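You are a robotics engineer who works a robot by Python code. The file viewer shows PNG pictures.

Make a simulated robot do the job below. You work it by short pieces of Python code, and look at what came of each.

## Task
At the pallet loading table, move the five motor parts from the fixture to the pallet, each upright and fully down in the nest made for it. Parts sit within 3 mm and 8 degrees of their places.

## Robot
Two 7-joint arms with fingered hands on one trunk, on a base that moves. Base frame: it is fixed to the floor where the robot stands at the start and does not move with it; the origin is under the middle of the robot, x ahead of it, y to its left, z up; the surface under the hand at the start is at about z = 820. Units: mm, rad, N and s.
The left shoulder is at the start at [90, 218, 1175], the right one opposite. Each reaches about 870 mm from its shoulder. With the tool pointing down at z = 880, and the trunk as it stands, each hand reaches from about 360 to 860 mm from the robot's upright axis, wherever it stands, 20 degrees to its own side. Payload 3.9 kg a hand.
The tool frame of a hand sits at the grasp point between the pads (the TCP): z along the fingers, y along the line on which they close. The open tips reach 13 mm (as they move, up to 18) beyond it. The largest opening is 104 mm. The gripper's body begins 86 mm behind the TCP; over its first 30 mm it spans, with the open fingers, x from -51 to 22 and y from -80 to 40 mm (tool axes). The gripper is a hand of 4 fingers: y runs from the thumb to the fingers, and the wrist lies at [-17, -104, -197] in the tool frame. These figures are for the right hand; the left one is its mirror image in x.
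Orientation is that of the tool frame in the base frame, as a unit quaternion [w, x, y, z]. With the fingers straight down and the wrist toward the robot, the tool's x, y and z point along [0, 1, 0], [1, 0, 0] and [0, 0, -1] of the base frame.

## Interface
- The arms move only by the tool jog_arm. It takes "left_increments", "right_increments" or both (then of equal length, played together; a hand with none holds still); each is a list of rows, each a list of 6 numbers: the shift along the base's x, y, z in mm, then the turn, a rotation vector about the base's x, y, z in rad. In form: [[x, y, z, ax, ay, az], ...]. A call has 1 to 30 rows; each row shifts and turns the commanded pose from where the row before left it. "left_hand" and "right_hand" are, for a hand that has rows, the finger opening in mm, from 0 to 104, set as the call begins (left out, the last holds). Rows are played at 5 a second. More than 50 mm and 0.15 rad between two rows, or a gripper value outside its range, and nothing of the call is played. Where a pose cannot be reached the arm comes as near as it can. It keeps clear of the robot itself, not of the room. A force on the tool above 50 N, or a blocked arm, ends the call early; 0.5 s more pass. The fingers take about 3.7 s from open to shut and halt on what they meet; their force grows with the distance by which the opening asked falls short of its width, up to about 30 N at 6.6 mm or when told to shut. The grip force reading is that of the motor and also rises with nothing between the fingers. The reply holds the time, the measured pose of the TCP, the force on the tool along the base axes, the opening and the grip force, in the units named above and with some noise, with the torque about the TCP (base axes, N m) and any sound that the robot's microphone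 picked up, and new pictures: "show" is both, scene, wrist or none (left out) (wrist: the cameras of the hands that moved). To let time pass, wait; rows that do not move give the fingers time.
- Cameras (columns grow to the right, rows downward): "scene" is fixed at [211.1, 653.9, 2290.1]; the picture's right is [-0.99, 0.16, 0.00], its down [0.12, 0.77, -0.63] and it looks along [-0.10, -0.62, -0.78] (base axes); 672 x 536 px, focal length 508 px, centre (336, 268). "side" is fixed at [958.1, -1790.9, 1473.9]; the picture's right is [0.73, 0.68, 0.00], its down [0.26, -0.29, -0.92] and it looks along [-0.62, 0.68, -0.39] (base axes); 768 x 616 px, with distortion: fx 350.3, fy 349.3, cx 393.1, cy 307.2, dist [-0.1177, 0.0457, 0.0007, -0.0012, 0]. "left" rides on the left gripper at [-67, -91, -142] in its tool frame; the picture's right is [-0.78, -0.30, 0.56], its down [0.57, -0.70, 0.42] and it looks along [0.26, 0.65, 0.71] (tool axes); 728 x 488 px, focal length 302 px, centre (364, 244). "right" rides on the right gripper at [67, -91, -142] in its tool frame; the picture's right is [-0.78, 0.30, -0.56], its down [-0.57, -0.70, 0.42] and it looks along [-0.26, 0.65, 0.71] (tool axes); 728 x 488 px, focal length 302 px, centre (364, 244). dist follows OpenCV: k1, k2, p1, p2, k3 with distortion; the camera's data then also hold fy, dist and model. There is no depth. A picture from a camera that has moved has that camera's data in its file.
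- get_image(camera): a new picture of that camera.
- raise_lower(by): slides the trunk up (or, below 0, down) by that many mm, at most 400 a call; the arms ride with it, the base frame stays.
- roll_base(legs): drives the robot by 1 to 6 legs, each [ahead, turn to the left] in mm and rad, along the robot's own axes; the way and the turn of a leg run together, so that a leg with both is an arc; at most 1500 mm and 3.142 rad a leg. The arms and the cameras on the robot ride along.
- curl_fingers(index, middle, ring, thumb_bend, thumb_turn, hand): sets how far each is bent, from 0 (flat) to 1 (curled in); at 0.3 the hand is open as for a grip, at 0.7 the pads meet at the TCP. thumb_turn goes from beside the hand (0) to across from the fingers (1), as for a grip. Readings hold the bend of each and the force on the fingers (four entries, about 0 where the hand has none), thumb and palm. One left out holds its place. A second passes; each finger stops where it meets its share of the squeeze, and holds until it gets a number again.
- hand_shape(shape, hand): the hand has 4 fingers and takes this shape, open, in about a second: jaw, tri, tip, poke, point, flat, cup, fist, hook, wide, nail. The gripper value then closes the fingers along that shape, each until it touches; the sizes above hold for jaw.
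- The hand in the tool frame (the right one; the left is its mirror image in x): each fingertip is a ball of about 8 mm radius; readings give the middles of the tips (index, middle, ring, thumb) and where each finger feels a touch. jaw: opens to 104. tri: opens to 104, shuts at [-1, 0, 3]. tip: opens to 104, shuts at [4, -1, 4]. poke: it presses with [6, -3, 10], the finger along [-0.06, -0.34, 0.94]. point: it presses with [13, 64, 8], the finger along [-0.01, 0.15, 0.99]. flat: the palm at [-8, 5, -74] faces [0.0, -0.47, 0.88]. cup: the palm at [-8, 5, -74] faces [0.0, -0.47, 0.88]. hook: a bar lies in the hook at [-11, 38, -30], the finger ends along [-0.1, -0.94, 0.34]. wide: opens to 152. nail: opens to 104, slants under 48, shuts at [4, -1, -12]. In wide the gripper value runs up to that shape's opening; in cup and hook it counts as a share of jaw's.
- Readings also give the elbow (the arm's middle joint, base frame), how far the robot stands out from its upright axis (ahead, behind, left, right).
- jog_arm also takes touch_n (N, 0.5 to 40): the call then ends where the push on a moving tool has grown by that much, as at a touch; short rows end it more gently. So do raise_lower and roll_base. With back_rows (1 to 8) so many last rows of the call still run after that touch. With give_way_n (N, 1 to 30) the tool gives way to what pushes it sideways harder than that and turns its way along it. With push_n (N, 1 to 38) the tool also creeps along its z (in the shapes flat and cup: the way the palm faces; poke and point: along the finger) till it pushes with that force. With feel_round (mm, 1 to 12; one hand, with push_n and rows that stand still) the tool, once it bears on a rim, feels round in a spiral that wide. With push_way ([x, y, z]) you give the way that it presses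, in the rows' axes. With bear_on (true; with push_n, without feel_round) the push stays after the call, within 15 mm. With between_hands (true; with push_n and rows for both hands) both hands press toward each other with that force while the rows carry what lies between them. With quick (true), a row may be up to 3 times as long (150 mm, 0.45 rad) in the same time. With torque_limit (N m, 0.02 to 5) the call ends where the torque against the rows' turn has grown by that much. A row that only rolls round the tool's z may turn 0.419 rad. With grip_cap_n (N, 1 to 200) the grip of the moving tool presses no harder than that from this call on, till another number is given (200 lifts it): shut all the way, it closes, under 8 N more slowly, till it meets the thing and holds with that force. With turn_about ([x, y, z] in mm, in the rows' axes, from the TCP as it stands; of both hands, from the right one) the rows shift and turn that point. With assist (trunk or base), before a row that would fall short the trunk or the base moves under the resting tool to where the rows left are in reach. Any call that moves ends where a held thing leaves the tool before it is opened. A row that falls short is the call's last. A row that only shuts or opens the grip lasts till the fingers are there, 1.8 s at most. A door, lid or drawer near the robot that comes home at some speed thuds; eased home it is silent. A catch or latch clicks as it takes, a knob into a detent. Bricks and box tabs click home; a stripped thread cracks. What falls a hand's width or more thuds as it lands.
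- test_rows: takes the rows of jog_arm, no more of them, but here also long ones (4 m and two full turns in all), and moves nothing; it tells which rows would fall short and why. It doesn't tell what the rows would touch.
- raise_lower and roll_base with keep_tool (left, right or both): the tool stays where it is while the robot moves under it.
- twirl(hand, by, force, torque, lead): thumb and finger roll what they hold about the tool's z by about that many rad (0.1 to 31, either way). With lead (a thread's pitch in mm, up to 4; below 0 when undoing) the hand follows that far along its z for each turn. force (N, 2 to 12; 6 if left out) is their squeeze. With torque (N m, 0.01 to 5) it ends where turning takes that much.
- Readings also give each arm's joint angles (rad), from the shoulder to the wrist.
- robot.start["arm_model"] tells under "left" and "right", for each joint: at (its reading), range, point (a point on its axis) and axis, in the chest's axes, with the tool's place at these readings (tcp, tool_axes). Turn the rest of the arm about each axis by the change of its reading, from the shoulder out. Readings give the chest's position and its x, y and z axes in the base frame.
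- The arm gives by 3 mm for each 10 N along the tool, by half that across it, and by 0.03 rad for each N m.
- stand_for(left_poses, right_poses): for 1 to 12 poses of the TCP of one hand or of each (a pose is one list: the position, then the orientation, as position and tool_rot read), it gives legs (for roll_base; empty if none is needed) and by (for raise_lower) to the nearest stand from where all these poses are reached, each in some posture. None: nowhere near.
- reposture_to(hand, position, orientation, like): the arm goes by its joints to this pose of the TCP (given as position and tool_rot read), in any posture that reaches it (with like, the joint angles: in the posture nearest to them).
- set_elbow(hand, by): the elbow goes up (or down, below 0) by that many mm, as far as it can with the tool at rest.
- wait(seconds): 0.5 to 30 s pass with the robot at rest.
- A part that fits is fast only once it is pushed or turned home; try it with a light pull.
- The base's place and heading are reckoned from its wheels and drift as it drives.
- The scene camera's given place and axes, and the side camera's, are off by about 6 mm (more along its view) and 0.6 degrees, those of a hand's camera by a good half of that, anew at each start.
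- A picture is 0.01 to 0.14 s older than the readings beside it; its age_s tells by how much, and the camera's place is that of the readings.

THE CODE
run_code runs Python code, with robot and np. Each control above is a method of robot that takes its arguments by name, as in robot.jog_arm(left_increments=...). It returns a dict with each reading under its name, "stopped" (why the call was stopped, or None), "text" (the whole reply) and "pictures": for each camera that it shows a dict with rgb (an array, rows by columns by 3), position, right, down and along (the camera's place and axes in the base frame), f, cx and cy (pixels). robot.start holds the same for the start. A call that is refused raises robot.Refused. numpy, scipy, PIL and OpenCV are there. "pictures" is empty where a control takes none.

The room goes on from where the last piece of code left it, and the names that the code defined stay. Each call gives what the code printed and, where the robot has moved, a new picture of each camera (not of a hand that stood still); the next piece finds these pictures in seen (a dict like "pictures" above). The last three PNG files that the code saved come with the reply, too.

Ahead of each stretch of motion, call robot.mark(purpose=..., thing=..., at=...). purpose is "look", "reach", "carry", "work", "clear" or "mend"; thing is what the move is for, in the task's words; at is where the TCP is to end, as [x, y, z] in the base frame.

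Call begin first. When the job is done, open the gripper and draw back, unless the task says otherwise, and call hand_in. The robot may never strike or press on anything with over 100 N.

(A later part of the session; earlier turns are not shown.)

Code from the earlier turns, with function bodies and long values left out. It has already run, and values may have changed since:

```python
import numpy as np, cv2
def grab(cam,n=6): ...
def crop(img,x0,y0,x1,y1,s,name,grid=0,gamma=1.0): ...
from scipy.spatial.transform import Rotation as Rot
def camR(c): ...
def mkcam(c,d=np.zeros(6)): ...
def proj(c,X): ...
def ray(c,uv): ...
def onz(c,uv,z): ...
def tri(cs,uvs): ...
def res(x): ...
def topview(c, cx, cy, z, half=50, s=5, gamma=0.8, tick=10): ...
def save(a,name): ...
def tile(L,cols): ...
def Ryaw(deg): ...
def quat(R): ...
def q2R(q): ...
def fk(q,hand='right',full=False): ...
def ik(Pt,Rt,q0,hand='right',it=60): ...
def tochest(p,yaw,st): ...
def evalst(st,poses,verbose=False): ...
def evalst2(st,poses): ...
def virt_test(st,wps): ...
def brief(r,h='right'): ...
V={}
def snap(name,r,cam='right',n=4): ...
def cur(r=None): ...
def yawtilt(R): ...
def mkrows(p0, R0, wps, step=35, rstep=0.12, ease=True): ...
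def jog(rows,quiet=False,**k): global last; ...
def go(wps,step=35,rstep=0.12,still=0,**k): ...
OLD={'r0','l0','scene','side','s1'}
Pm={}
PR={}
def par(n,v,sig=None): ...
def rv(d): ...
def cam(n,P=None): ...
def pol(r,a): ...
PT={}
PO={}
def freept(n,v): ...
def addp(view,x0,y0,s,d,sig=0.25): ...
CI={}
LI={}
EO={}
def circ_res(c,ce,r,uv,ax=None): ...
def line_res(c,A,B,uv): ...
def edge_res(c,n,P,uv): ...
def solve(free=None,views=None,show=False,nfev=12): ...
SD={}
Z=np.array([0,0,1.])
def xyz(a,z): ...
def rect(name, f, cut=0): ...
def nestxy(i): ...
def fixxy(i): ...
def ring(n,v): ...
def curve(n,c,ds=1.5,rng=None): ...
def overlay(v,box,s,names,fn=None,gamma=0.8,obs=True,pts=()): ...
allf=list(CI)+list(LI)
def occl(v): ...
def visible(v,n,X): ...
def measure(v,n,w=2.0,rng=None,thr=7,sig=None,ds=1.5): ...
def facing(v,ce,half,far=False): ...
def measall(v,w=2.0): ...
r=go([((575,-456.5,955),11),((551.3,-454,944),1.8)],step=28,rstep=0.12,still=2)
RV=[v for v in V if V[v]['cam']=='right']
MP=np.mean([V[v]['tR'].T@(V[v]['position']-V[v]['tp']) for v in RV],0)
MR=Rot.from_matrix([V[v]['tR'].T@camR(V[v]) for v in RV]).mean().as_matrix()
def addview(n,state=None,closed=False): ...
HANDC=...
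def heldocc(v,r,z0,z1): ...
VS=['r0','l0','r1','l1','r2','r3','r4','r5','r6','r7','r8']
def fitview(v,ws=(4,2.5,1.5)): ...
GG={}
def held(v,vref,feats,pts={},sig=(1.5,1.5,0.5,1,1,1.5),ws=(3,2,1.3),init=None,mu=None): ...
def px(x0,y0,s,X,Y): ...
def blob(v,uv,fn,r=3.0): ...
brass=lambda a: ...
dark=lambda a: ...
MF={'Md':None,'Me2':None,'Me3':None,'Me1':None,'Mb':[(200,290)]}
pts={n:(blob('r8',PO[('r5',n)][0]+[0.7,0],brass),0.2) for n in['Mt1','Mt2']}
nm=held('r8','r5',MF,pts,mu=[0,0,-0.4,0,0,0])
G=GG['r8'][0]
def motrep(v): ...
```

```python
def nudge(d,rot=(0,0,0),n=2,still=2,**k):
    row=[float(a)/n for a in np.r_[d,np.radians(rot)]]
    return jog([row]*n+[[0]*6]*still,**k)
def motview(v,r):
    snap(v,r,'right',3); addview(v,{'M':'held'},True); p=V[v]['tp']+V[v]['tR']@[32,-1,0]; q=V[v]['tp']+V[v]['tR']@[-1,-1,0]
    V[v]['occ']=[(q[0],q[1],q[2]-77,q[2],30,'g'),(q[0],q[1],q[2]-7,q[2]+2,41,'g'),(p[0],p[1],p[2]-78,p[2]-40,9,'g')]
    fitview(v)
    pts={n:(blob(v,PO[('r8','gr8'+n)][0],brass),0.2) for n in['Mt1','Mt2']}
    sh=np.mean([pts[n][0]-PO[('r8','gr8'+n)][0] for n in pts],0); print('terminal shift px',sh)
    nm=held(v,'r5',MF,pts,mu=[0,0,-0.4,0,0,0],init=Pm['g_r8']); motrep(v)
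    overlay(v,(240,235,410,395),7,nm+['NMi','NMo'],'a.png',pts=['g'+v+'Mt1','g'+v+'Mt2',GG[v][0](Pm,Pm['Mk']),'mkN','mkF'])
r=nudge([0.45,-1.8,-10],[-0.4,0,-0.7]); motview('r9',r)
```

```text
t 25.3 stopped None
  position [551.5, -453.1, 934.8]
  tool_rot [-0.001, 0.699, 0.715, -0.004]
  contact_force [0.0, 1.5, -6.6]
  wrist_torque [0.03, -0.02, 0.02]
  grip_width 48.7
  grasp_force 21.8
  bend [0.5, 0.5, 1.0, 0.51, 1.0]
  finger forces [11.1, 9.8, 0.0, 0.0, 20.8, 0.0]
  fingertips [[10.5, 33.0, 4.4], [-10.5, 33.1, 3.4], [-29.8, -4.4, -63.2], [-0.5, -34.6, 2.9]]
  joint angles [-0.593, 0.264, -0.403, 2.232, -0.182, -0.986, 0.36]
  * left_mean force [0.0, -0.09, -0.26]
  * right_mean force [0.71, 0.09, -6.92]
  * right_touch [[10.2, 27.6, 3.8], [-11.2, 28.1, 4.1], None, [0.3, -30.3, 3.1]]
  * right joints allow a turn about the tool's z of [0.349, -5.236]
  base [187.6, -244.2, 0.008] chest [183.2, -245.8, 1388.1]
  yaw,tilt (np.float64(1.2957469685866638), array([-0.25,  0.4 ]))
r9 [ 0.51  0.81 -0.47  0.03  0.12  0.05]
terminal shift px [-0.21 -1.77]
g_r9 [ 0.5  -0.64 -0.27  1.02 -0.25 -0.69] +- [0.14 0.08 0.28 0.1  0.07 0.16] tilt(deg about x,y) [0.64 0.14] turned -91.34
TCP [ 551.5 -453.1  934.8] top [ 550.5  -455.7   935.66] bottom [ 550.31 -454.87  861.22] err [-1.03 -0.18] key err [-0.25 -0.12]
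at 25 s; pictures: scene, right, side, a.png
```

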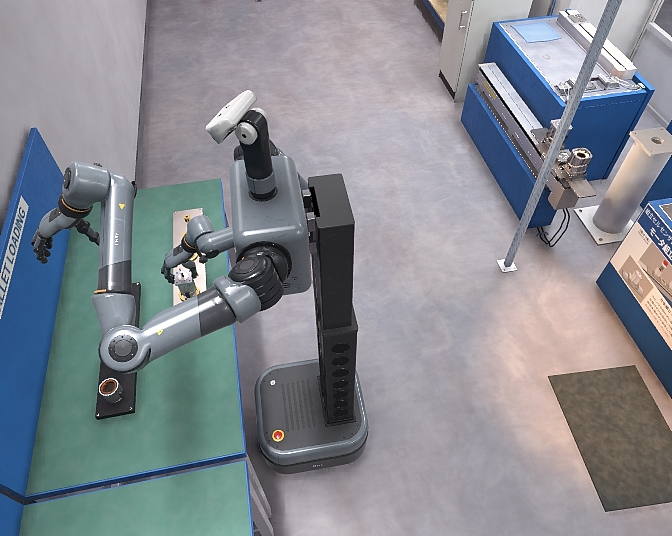

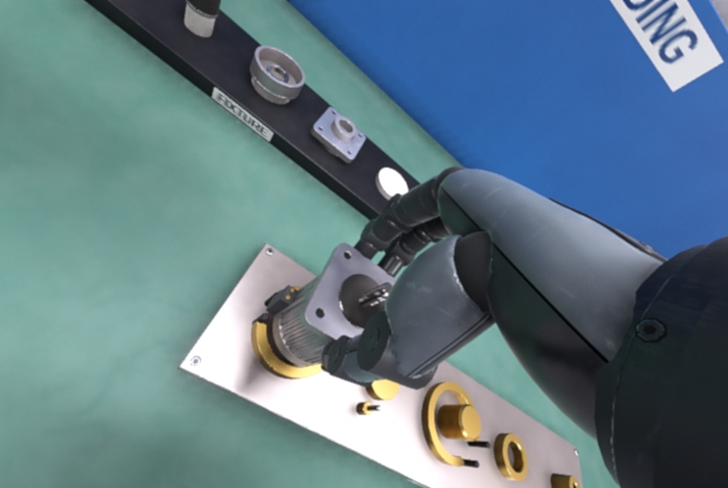

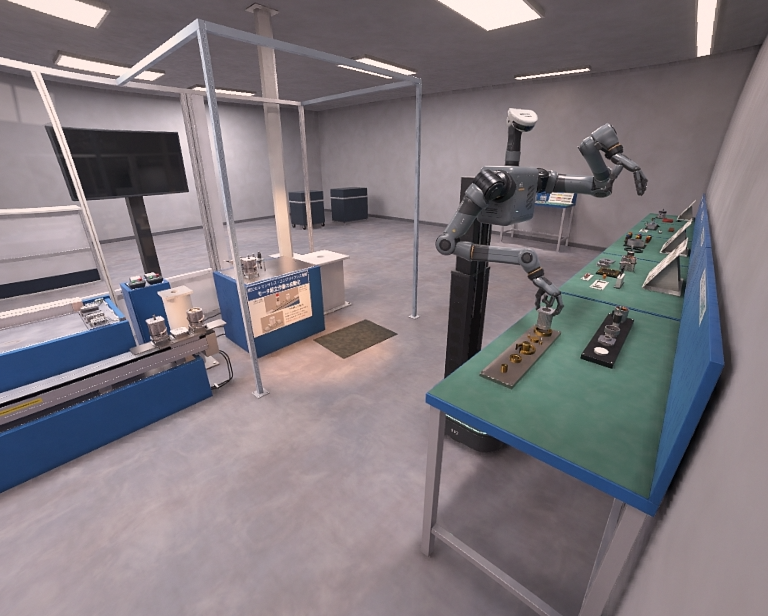

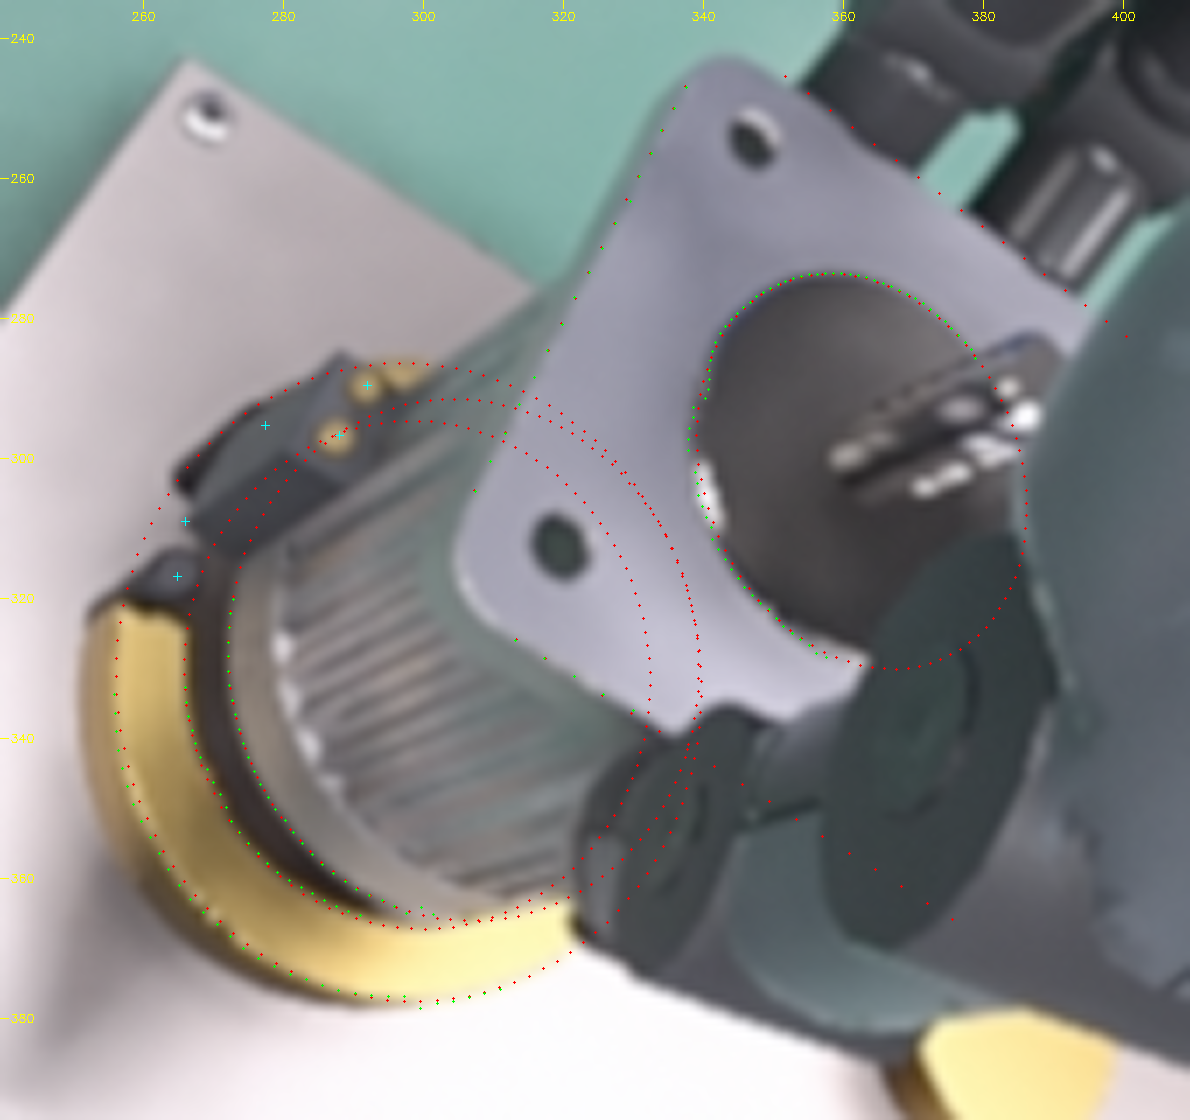

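```python
rows=[[0.8,0.1,-1.5,0,0,np.radians(0.9)]]+[[0,0,-2.5,0,0,0]]*11
r=jog(rows,touch_n=5); motview('r10',r)
```

```text
t 28.7 stopped stopped in row 12 (right hand): the force on the tool changed by as much as was asked; the commanded pose now lies on the row's line, as far along as the tool got
  position [551.7, -453.7, 908.7]
  tool_rot [0.001, 0.693, 0.721, -0.004]
  contact_force [0.9, 0.5, -4.7]
  wrist_torque [-0.03, -0.01, -0.06]
  grip_width 48.7
  grasp_force 21.6
  bend [0.5, 0.5, 1.0, 0.51, 1.0]
  finger forces [11.3, 11.0, 0.0, 0.1, 20.9, 0.0]
  fingertips [[10.5, 33.0, 4.4], [-10.5, 33.1, 3.4], [-29.8, -4.4, -63.2], [-0.5, -34.6, 2.9]]
  joint angles [-0.586, 0.262, -0.401, 2.147, -0.18, -0.904, 0.358]
  * right_touch [[9.7, 27.9, 3.9], [-10.1, 28.2, 4.3], None, [0.9, -30.1, 3.0]]
  * right joints allow a turn about the tool's z of [0.349, -5.236]
  * stopped in row 12 (right hand) the force on the tool changed by as much as was asked; the commanded pose now lies on the row's line, as far along as the tool got
  base [187.5, -244.2, 0.008] chest [183.2, -245.6, 1388.0]
  yaw,tilt (np.float64(2.267966438398769), array([-0.41,  0.24]))
r10 [-0.06 -0.05  0.24 -0.06 -0.03  0.13]
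terminal shift px [ 0.37 -0.99]
g_r10 [ 0.87 -1.04 -0.37  0.19 -0.51  0.06] +- [0.15 0.08 0.29 0.1  0.08 0.16] tilt(deg about x,y) [-0.13 -0.14] turned -89.69
TCP [ 551.7 -453.7  908.7] top [ 551.88 -455.49  908.5 ] bottom [ 552.06 -455.66  834.05] err [ 0.72 -0.97] key err [ 0.57 -0.93]
at 29 s; pictures: scene, right, side, a.png
```

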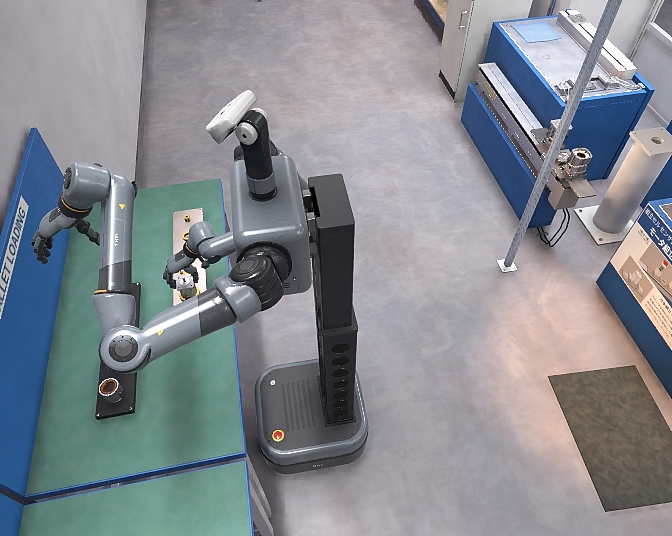

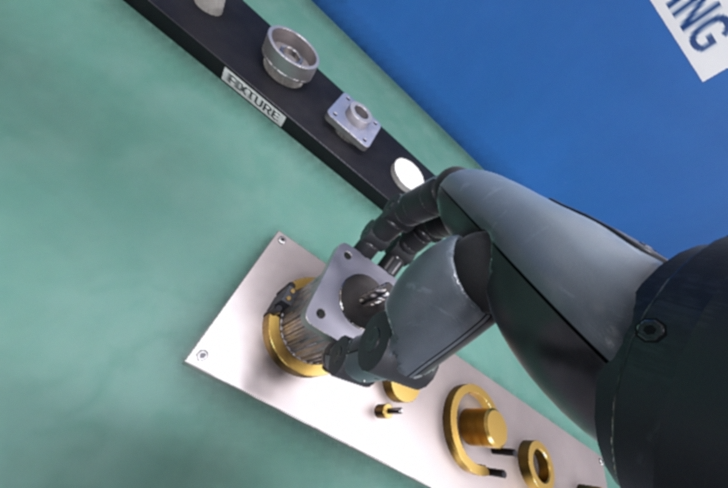

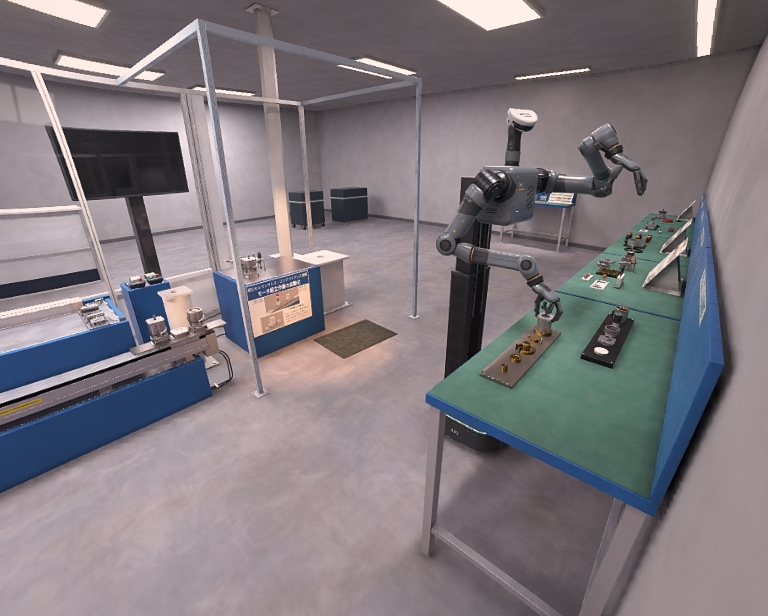

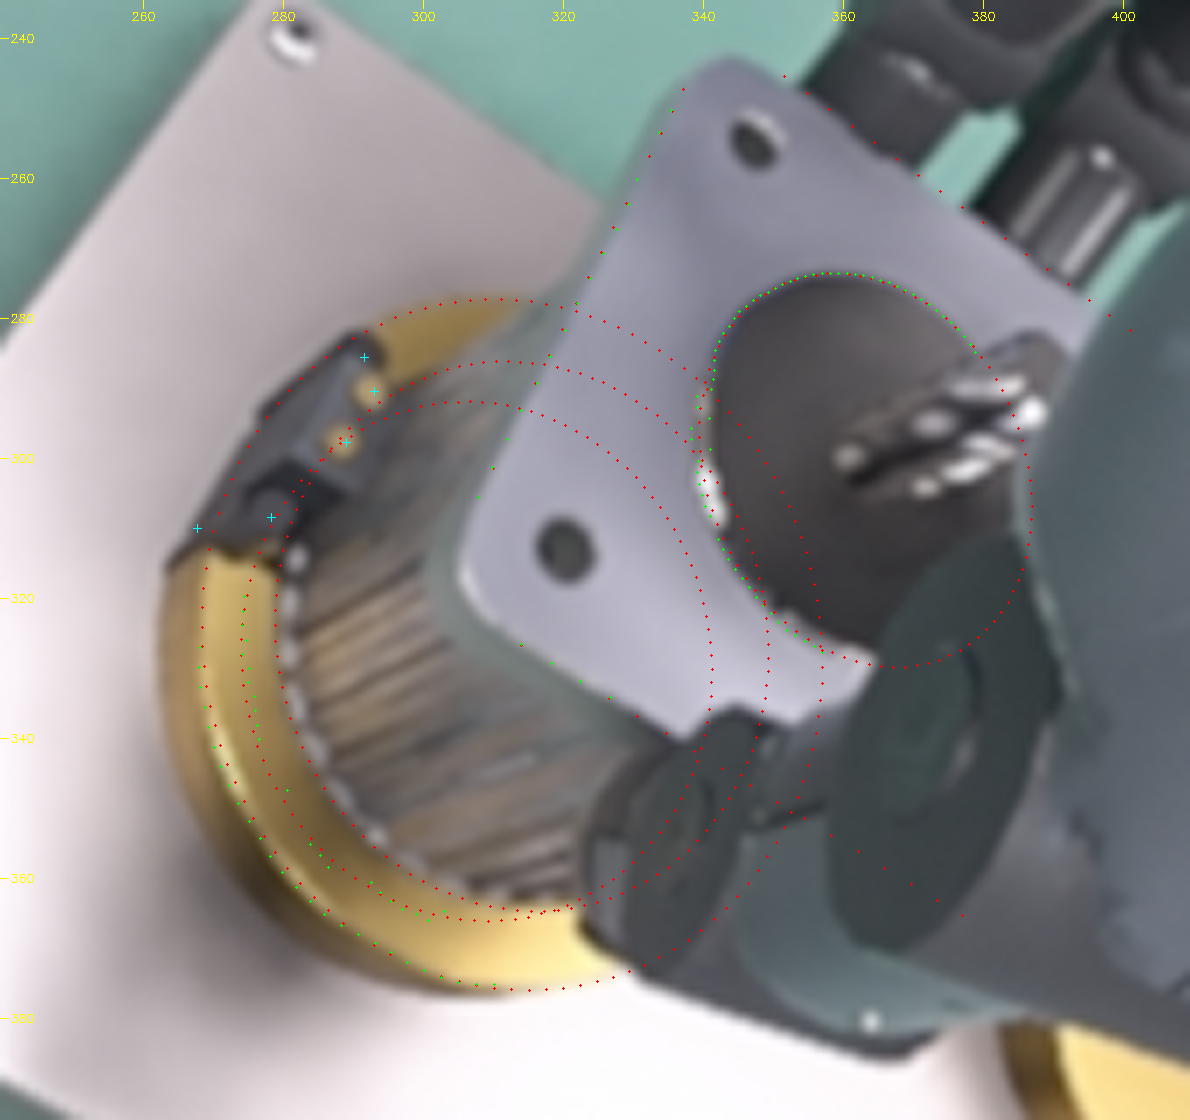

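```python
r=nudge([0,0,-2],n=1,still=1,quiet=True); print(cur()[0],r['right_contact_force'])
robot.mark(purpose='clear',thing='motor',at=[552,-454,960])
r=jog([[0]*6],right_hand=80,quiet=True); print(r['right_grip_width'],r['right_finger forces'],cur()[0])
snap('r11',r,'right',2)
if r['right_grip_width']>72:
    robot.mark(purpose='reach',thing='flange',at=[779,-383,856])
    p=cur()[0]
    r=go([((p[0],p[1],950),2),((p[0]+25,p[1]+6,962),2),((650,-425,955),2),((765,-387,905),2),((779.5,-383,888),2)],still=1)
    snap('r12',r,'right',4); addview('r12',{'M':'in'},True)
    overlay('r12',(250,200,430,400),6,['He0','He1','He2','He3','Hbi','Hbo'],'a.png',pts=['H1','H2','H3','H4'])
```

```text
[ 551.8 -453.6  908.3] [1.6, -0.9, -1.3]
82.0 [0.0, 0.1, 0.0, 0.0, 0.0, 0.0] [ 551.7 -453.7  908.4]
t 34.4 stopped None
  position [778.3, -382.5, 886.3]
  tool_rot [0.0, 0.696, 0.718, 0.001]
  contact_force [0.0, 0.7, 0.5]
  wrist_torque [-0.02, 0.01, 0.0]
  grip_width 82.0
  grasp_force 0.1
  bend [0.39, 0.39, 0.95, 0.38, 0.99]
  finger forces [0.0, 0.1, 0.1, 0.0, 0.1, 0.1]
  fingertips [[11.5, 48.7, 4.6], [-11.1, 47.3, 4.1], [-29.8, -6.9, -53.4], [0.2, -49.2, 3.4]]
  joint angles [0.223, 0.237, -0.518, 1.412, -0.049, -0.932, 0.634]
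  * right joints allow a turn about the tool's z of [1.745, -1.745]
  base [187.5, -244.2, 0.008] chest [183.4, -245.1, 1389.1]
  yaw,tilt (np.float64(1.7826944292667222), array([ 0.08, -0.08]))
at 34 s; pictures: scene, right, side, a.png
```

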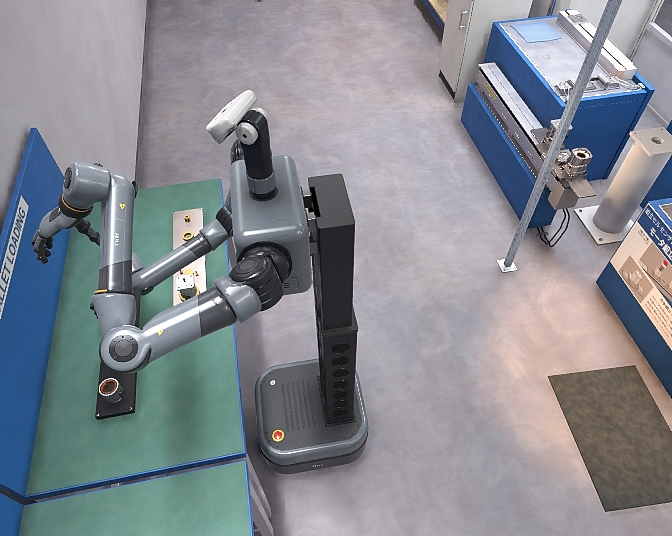

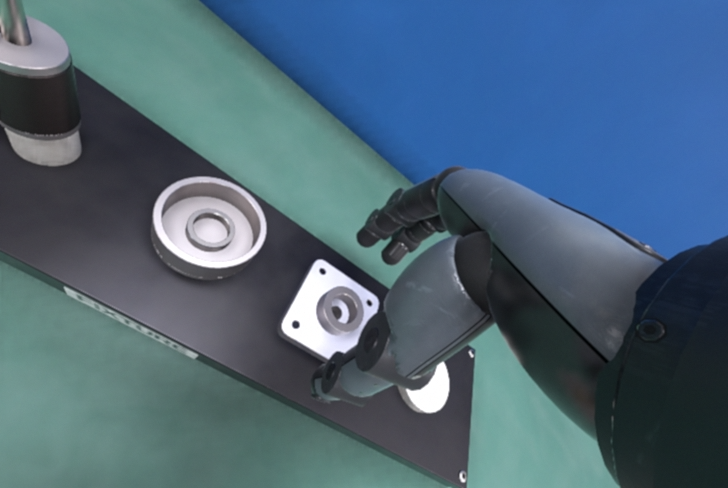

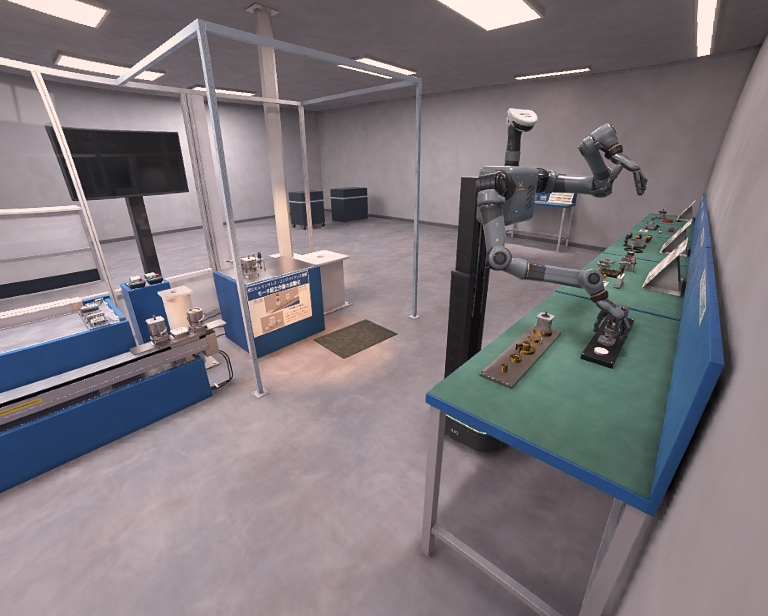

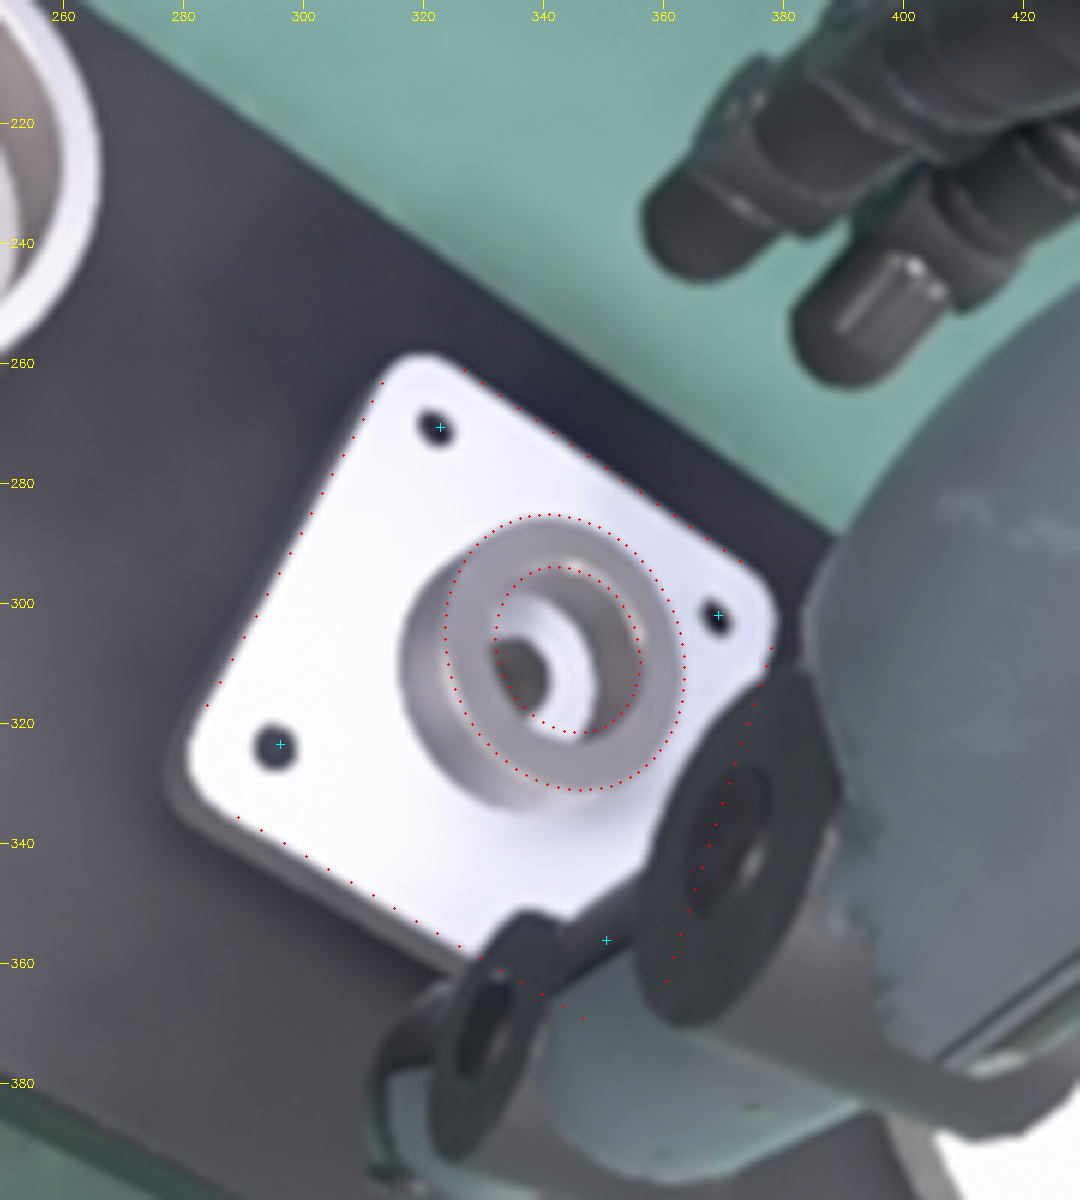

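```python
def dropheld():
    for Dd in(PO,EO):
        for k in [k for k in Dd if k[1].startswith('g')]: del Dd[k]
    for k in [k for k in Pm if k.startswith('g_')]: del Pm[k]
dropheld()
for n in['H1','H2','H4']: PO[('r12',n)]=(blob('r12',proj(cam('r12'),PT[n](Pm))[0],dark,4.5),0.2)
fitview('r12')
V['r10']['state']={'M':'in'}
for k in[('r10','NMi'),('r10','NMo')]: EO.pop(k,None)
VS+=['r9','r10','r12']
# flange nest: shoulders of the two pins
par('NPin',[-18.1,29.7,848,4.5,860],[3,1,3,1,3])
def pinp(P,s,z): return xyz(P['NF'],z)+pol(s*P['NPin'][1],P['NPin'][0])
CI['pinNs']=lambda P:(pinp(P,-1,P['NPin'][2]),P['NPin'][3]); CI['pinFs']=lambda P:(pinp(P,1,P['NPin'][2]),P['NPin'][3])
PT['pinN']=lambda P:pinp(P,-1,P['NPin'][4]); PT['pinF']=lambda P:pinp(P,1,P['NPin'][4])
par('Ht',6.5,2); rect('Hu',lambda P:(P['H'][:3]-Z*P['Ht'][0],P['H'][3],P['hs'][0]+.3,P['hs'][0]+.3),8)
solve(show=['H','NF','NPin','C','R','rh','he_right'])
def zoom(v,X,half,s,names,pts=(),gamma=0.8):
    u=np.round(proj(cam(v),X)[0]).astype(int); h,w=V[v]['rgb'].shape[:2]; x0=int(np.clip(u[0]-half,0,w-2*half)); y0=int(np.clip(u[1]-half,0,h-2*half))
    return overlay(v,(x0,y0,x0+2*half,y0+2*half),s,names,pts=pts,gamma=gamma)
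save(tile([zoom(v,pinp(Pm,s,850),16,11,['pinNs','pinFs'],['pinN','pinF'],1.3) for v,s in[('r8',-1),('r9',-1),('r10',-1),('r0',-1),('r0',1),('r1',-1),('r1',1),('r3',-1),('r3',1)]],3),'a.png')
save(tile([zoom(v,Pm['H'][:3],40,8,['He1','He2','Hu1','Hu2']) for v in['r10','r9']]+[zoom(v,Pm['C'][:3]-Z*12,40,8,['Co']) for v in['r10','r9']],2),'b.png')
```

```text
r12 [-0.25  0.16  0.84  0.07  0.12  0.  ]
H [ 779.09 -382.65  856.14    1.87] +- [0.28 0.29 1.29 0.09]
NF [ 554.75 -546.23  845.82    0.     15.96] +- [0.34 0.37 1.32 9.53 0.09]
NPin [-18.07  29.87 848.     4.5  859.97] +- [0.28 0.13 2.99 1.   1.46]
C [ 776.11 -290.61  870.88   24.19   28.36] +- [0.31 0.32 1.29 0.04 0.05]
R [ 772.91 -198.41  903.54    4.     14.76] +- [0.38 0.39 1.29 9.53 0.05]
rh [29.7] +- [0.05]
he_right [ 0.57 -0.08 -2.7  -0.44 -0.03 -0.33] +- [0.75 0.61 0.93 0.06 0.05 0.06]
  out r5 H3 [-0.68 -0.  ]
at 34 s; pictures: a.png, b.png
```

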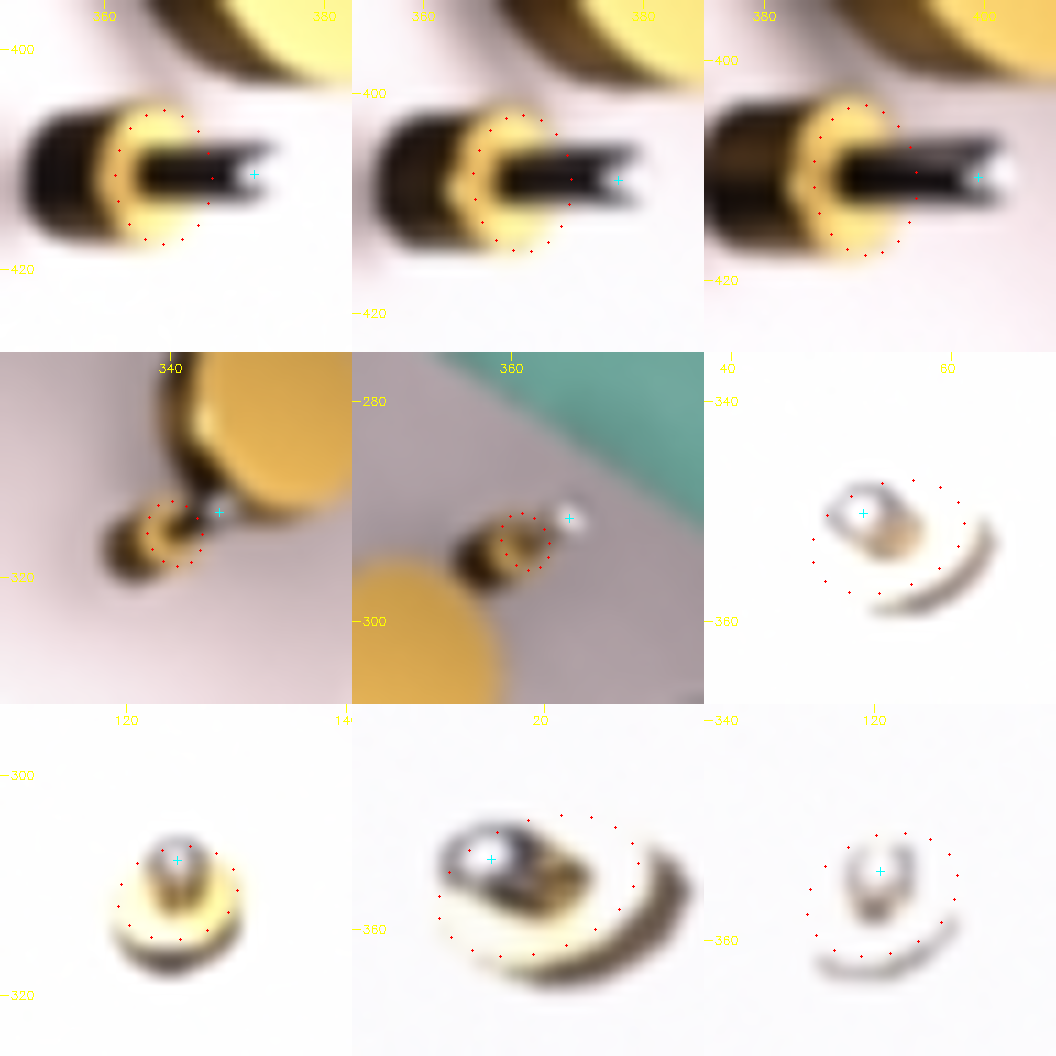

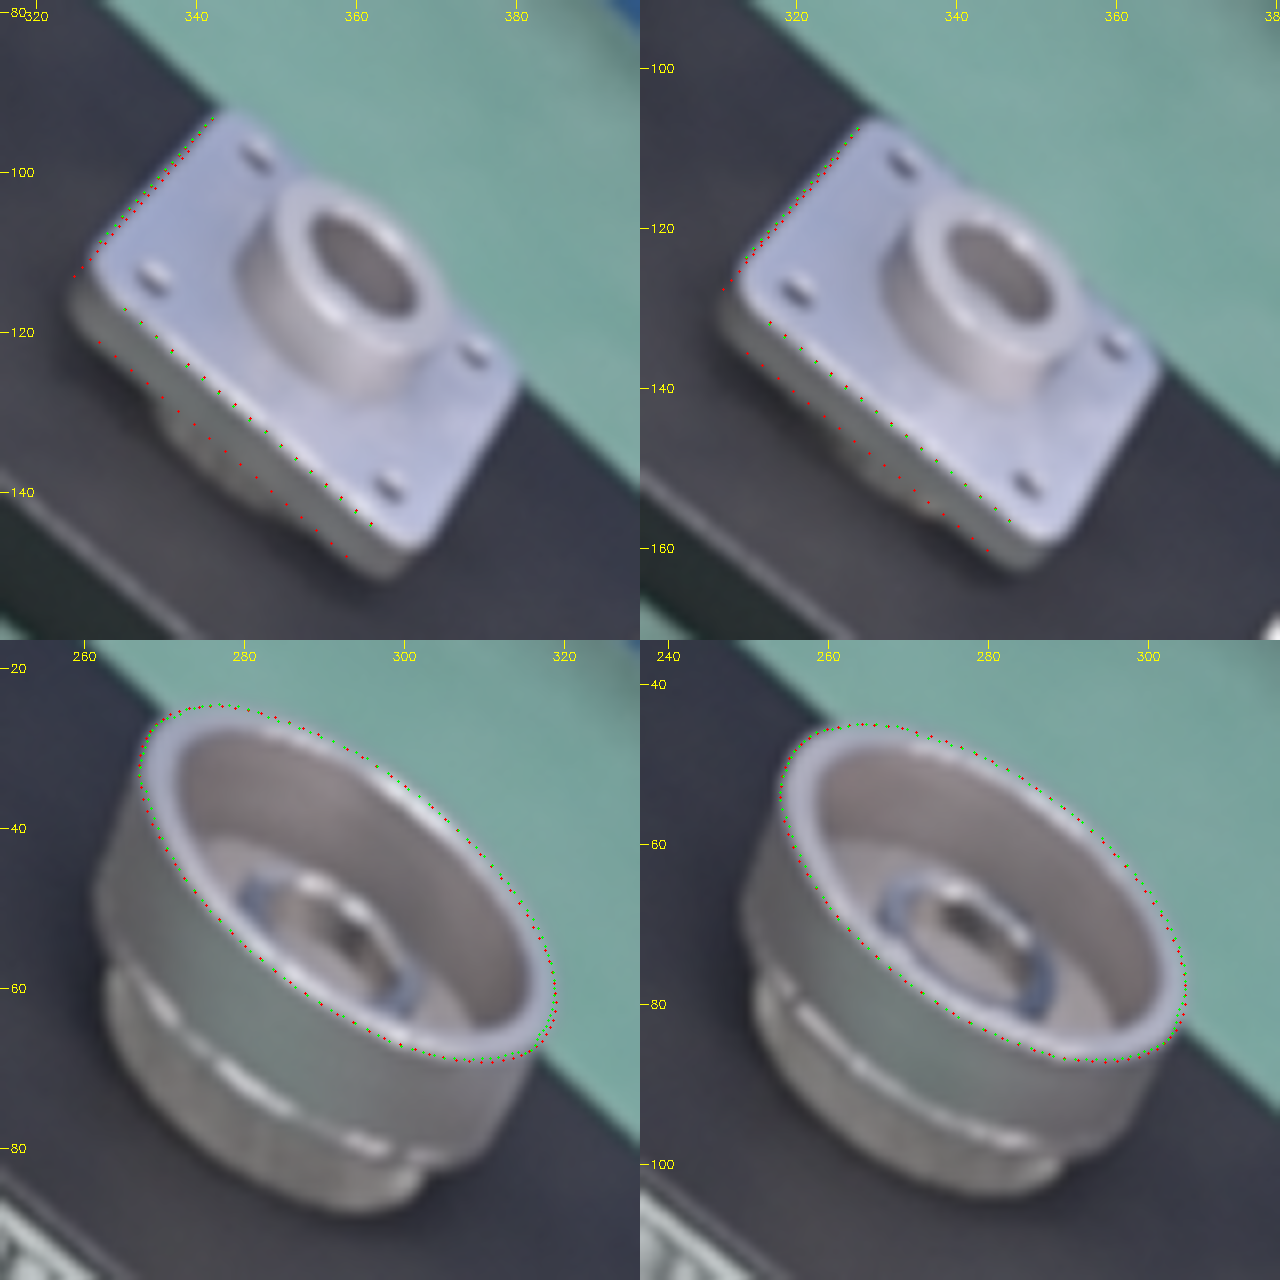

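```python
r=go([((780.0,-382.7,856.4),1.9)],step=15,right_hand=72,quiet=True)
print(cur()[0],yawtilt(cur()[1]),r['right_fingertips'])
snap('r13',r,'right',3); addview('r13',{'M':'in'},True)
dz=856.3-cur()[0][2]
r=jog([[0,0,dz if abs(dz)>0.8 else 0,0,0,0]]+[[0]*6]*2,right_hand=0,grip_cap_n=14)
snap('r14',r,'right',3); addview('r14',{'M':'in','H':'held'},True)
save(tile([overlay(v,(270,215,430,385),4,['He0','He1','He2','Hbi','Hbo'],pts=['H1','H2']) for v in['r13','r14']],2),'a.png')
```

```text
[ 780.  -383.   857.8] (np.float64(1.7826944292667222), array([ 0.08, -0.08])) [[10.8, 43.3, 4.1], [-11.0, 42.9, 4.1], [-29.8, -6.9, -53.4], [0.3, -43.7, 2.8]]
t 36.6 stopped None
  position [780.6, -383.1, 856.8]
  tool_rot [0.0, 0.696, 0.718, 0.001]
  contact_force [0.8, 1.1, 0.3]
  wrist_torque [-0.01, 0.04, -0.01]
  grip_width 56.4
  grasp_force 5.7
  bend [0.51, 0.51, 0.95, 0.45, 0.99]
  finger forces [1.0, 1.0, 0.0, 0.0, 1.8, 0.0]
  fingertips [[10.4, 31.7, 3.6], [-11.4, 33.4, 3.7], [-29.8, -6.9, -53.4], [0.3, -40.3, 2.8]]
  joint angles [0.237, 0.215, -0.525, 1.293, -0.075, -0.838, 0.656]
  * left_mean force [-0.35, -0.01, 0.23]
  * right_mean force [0.27, 0.12, 0.17]
  * right_touch [[10.6, 25.4, 3.8], [-11.0, 25.4, 4.1], None, [-0.3, -32.2, 2.3]]
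  * right joints allow a turn about the tool's z of [1.571, -1.571]
  base [187.6, -244.2, 0.008] chest [184.1, -245.1, 1389.1]
  yaw,tilt (np.float64(1.7826944292667222), array([ 0.08, -0.08]))
at 37 s; pictures: scene, right, side, a.png
```

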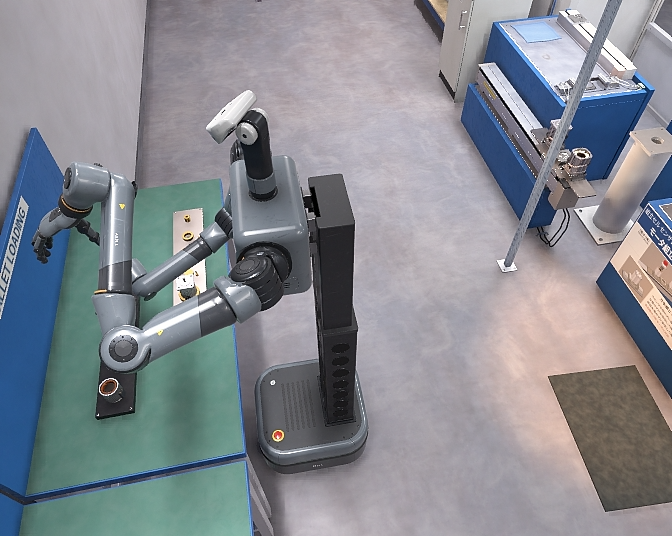

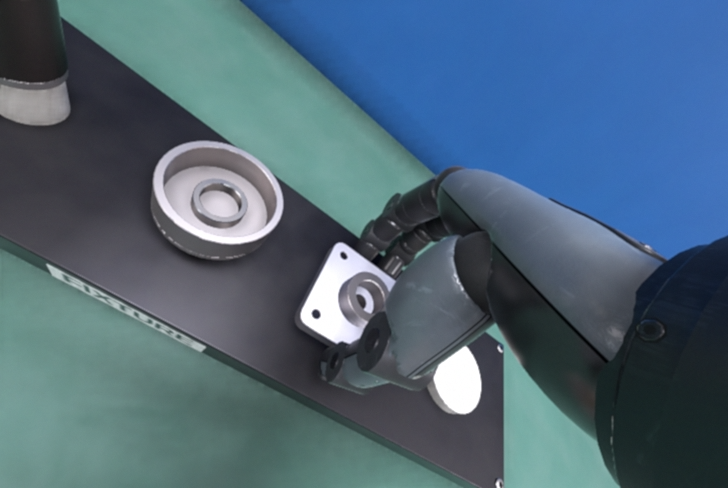

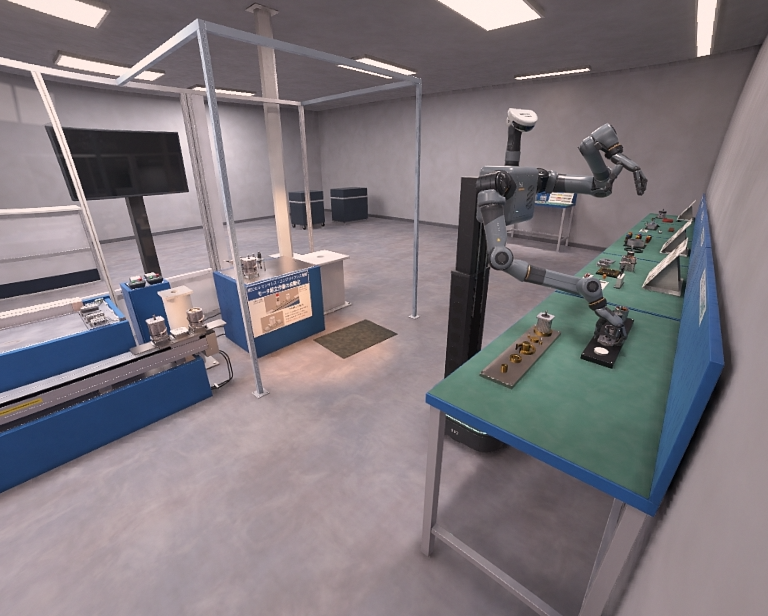

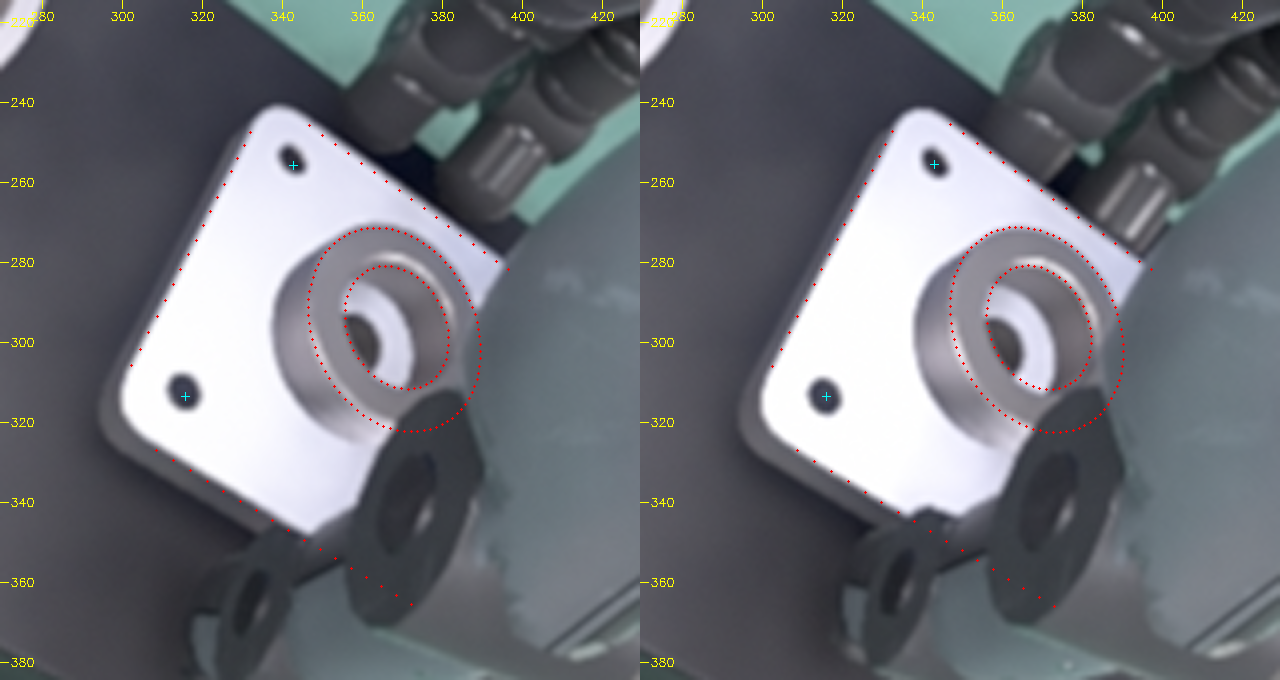

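```python
r=jog([[0]*6]*2)
snap('r14',r,'right',3); addview('r14',{'M':'in','H':'held'},True)
save(tile([overlay(v,(270,215,430,385),4,['He0','He1','He2','Hbi','Hbo'],pts=['H1','H2']) for v in['r13','r14']],2),'a.png')
```

```text
t 37.4 stopped None
  position [780.5, -383.2, 856.6]
  tool_rot [0.0, 0.696, 0.718, 0.001]
  contact_force [0.7, -0.5, -0.9]
  wrist_torque [0.0, 0.01, 0.01]
  grip_width 51.2
  grasp_force 13.8
  bend [0.51, 0.52, 0.99, 0.49, 1.0]
  finger forces [7.2, 7.0, 0.1, 0.1, 14.2, 0.0]
  fingertips [[10.4, 31.7, 3.6], [-11.1, 31.5, 3.7], [-30.2, -6.8, -60.4], [-0.2, -37.3, 2.3]]
  joint angles [0.237, 0.215, -0.525, 1.293, -0.075, -0.838, 0.656]
  * left_mean force [0.23, -0.19, 0.3]
  * right_mean force [-0.06, -0.19, -0.09]
  * right_touch [[9.8, 26.8, 3.6], [-11.2, 26.9, 3.6], None, [-0.2, -30.7, 2.8]]
  * right joints allow a turn about the tool's z of [1.571, -1.571]
  base [187.6, -244.2, 0.008] chest [184.0, -245.1, 1389.1]
  yaw,tilt (np.float64(1.7826944292667222), array([ 0.08, -0.08]))
at 37 s; pictures: scene, right, side, a.png
```

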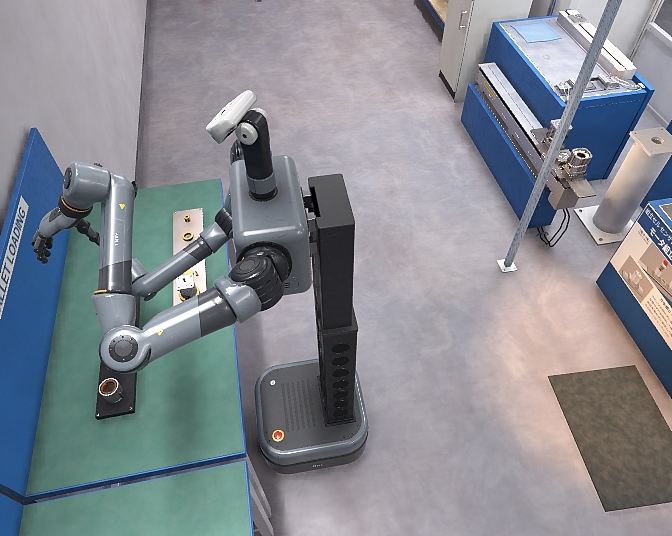

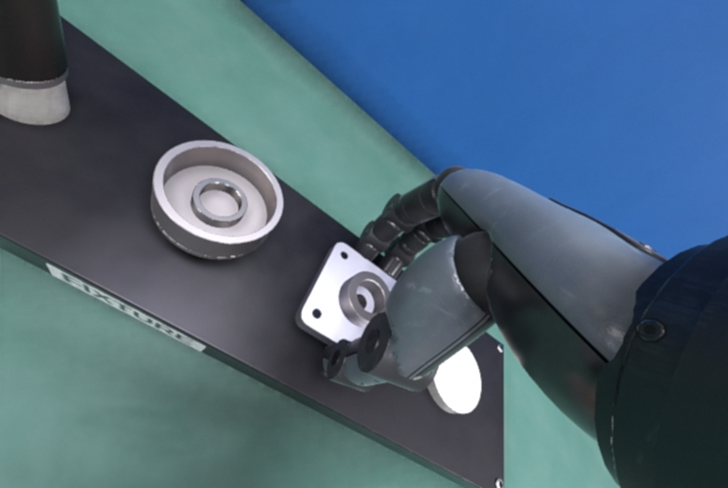

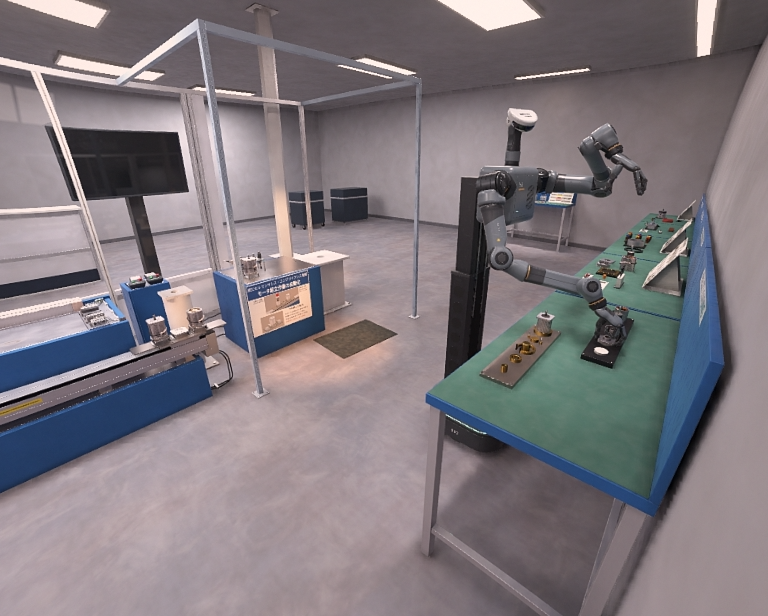

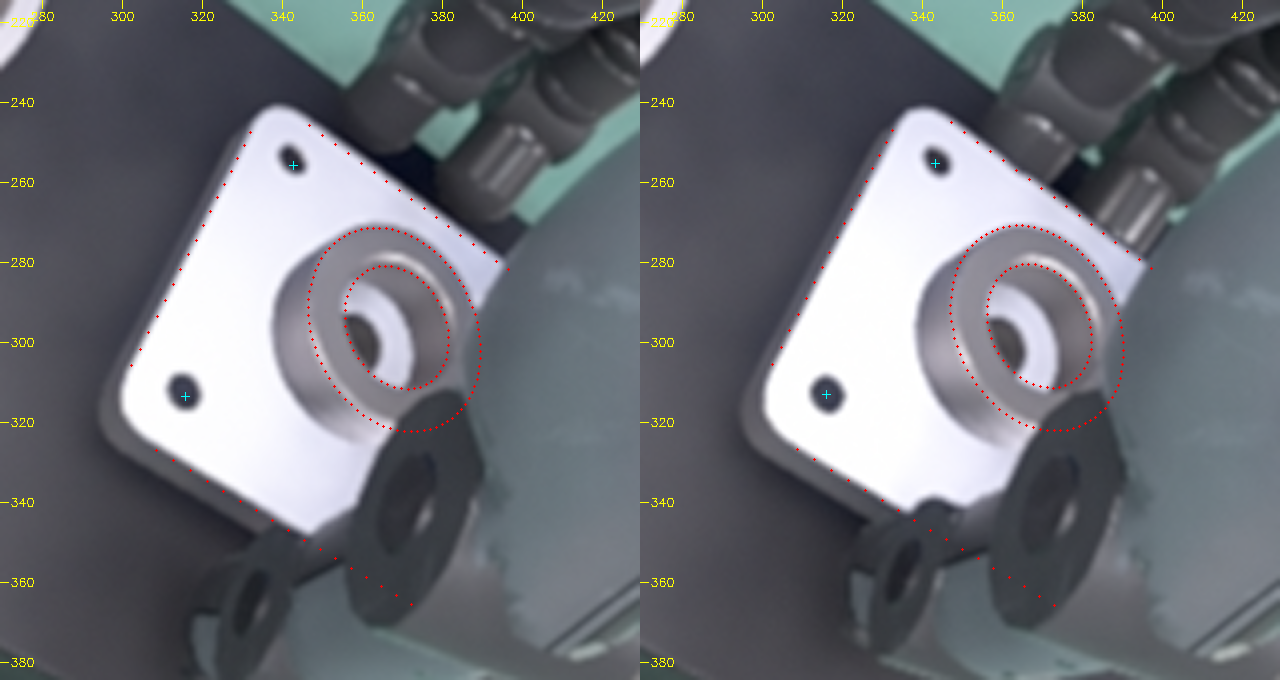

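```python
for n in['H1','H2']: PO[('r13',n)]=(blob('r13',proj(cam('r13'),PT[n](Pm))[0],dark,5.5),0.2)
fitview('r13'); VS+=['r13']; solve()
robot.mark(purpose='carry',thing='flange',at=[556,-546,853])
p=cur()[0]
r=go([((p[0],p[1],880),1.8),((p[0]-12,p[1]-16,893),3),((665,-532,895),19),((620,-548,890),24),((556.4,-546.5,877),26.9)],step=32,still=2)
MOCC=[(551.5,-455,834,909,31,'-'),(551.5,-455,901,910,42,'-'),(551.5,-455,834,934,7,'-')]
snap('r15',r,'right',4); addview('r15',{'M':'in','H':'held'},True)
overlay('r15',(250,215,430,405),6,['NFo','pinNs','pinFs'],'a.png',pts=['pinN','pinF']);
```

```text
r13 [-0.24  0.76  0.85 -0.02  0.05 -0.  ]
t 40.4 stopped None
  position [559.2, -546.0, 875.2]
  tool_rot [0.002, 0.523, 0.852, -0.001]
  contact_force [-0.9, -0.7, -1.3]
  wrist_torque [0.02, -0.01, -0.02]
  grip_width 51.1
  grasp_force 14.0
  bend [0.51, 0.52, 1.0, 0.49, 1.0]
  finger forces [7.0, 7.1, 0.1, 0.0, 14.2, 0.1]
  fingertips [[10.4, 31.7, 3.6], [-11.1, 31.5, 3.7], [-29.7, -5.1, -63.7], [-0.2, -37.3, 2.3]]
  joint angles [-0.471, 0.885, -0.358, 2.028, 0.578, -0.569, 0.009]
  * left_mean force [0.22, -0.31, 0.32]
  * right_mean force [0.08, 0.29, -0.59]
  * right_touch [[10.7, 27.5, 3.6], [-11.3, 27.6, 3.5], None, [0.6, -30.5, 3.2]]
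  * right joints allow a turn about the tool's z of [1.047, -4.538]
  base [187.6, -244.2, 0.008] chest [184.4, -245.2, 1389.1]
  yaw,tilt (np.float64(26.912702718640617), array([-0.22, -0.14]))
at 40 s; pictures: scene, right, side, a.png
```

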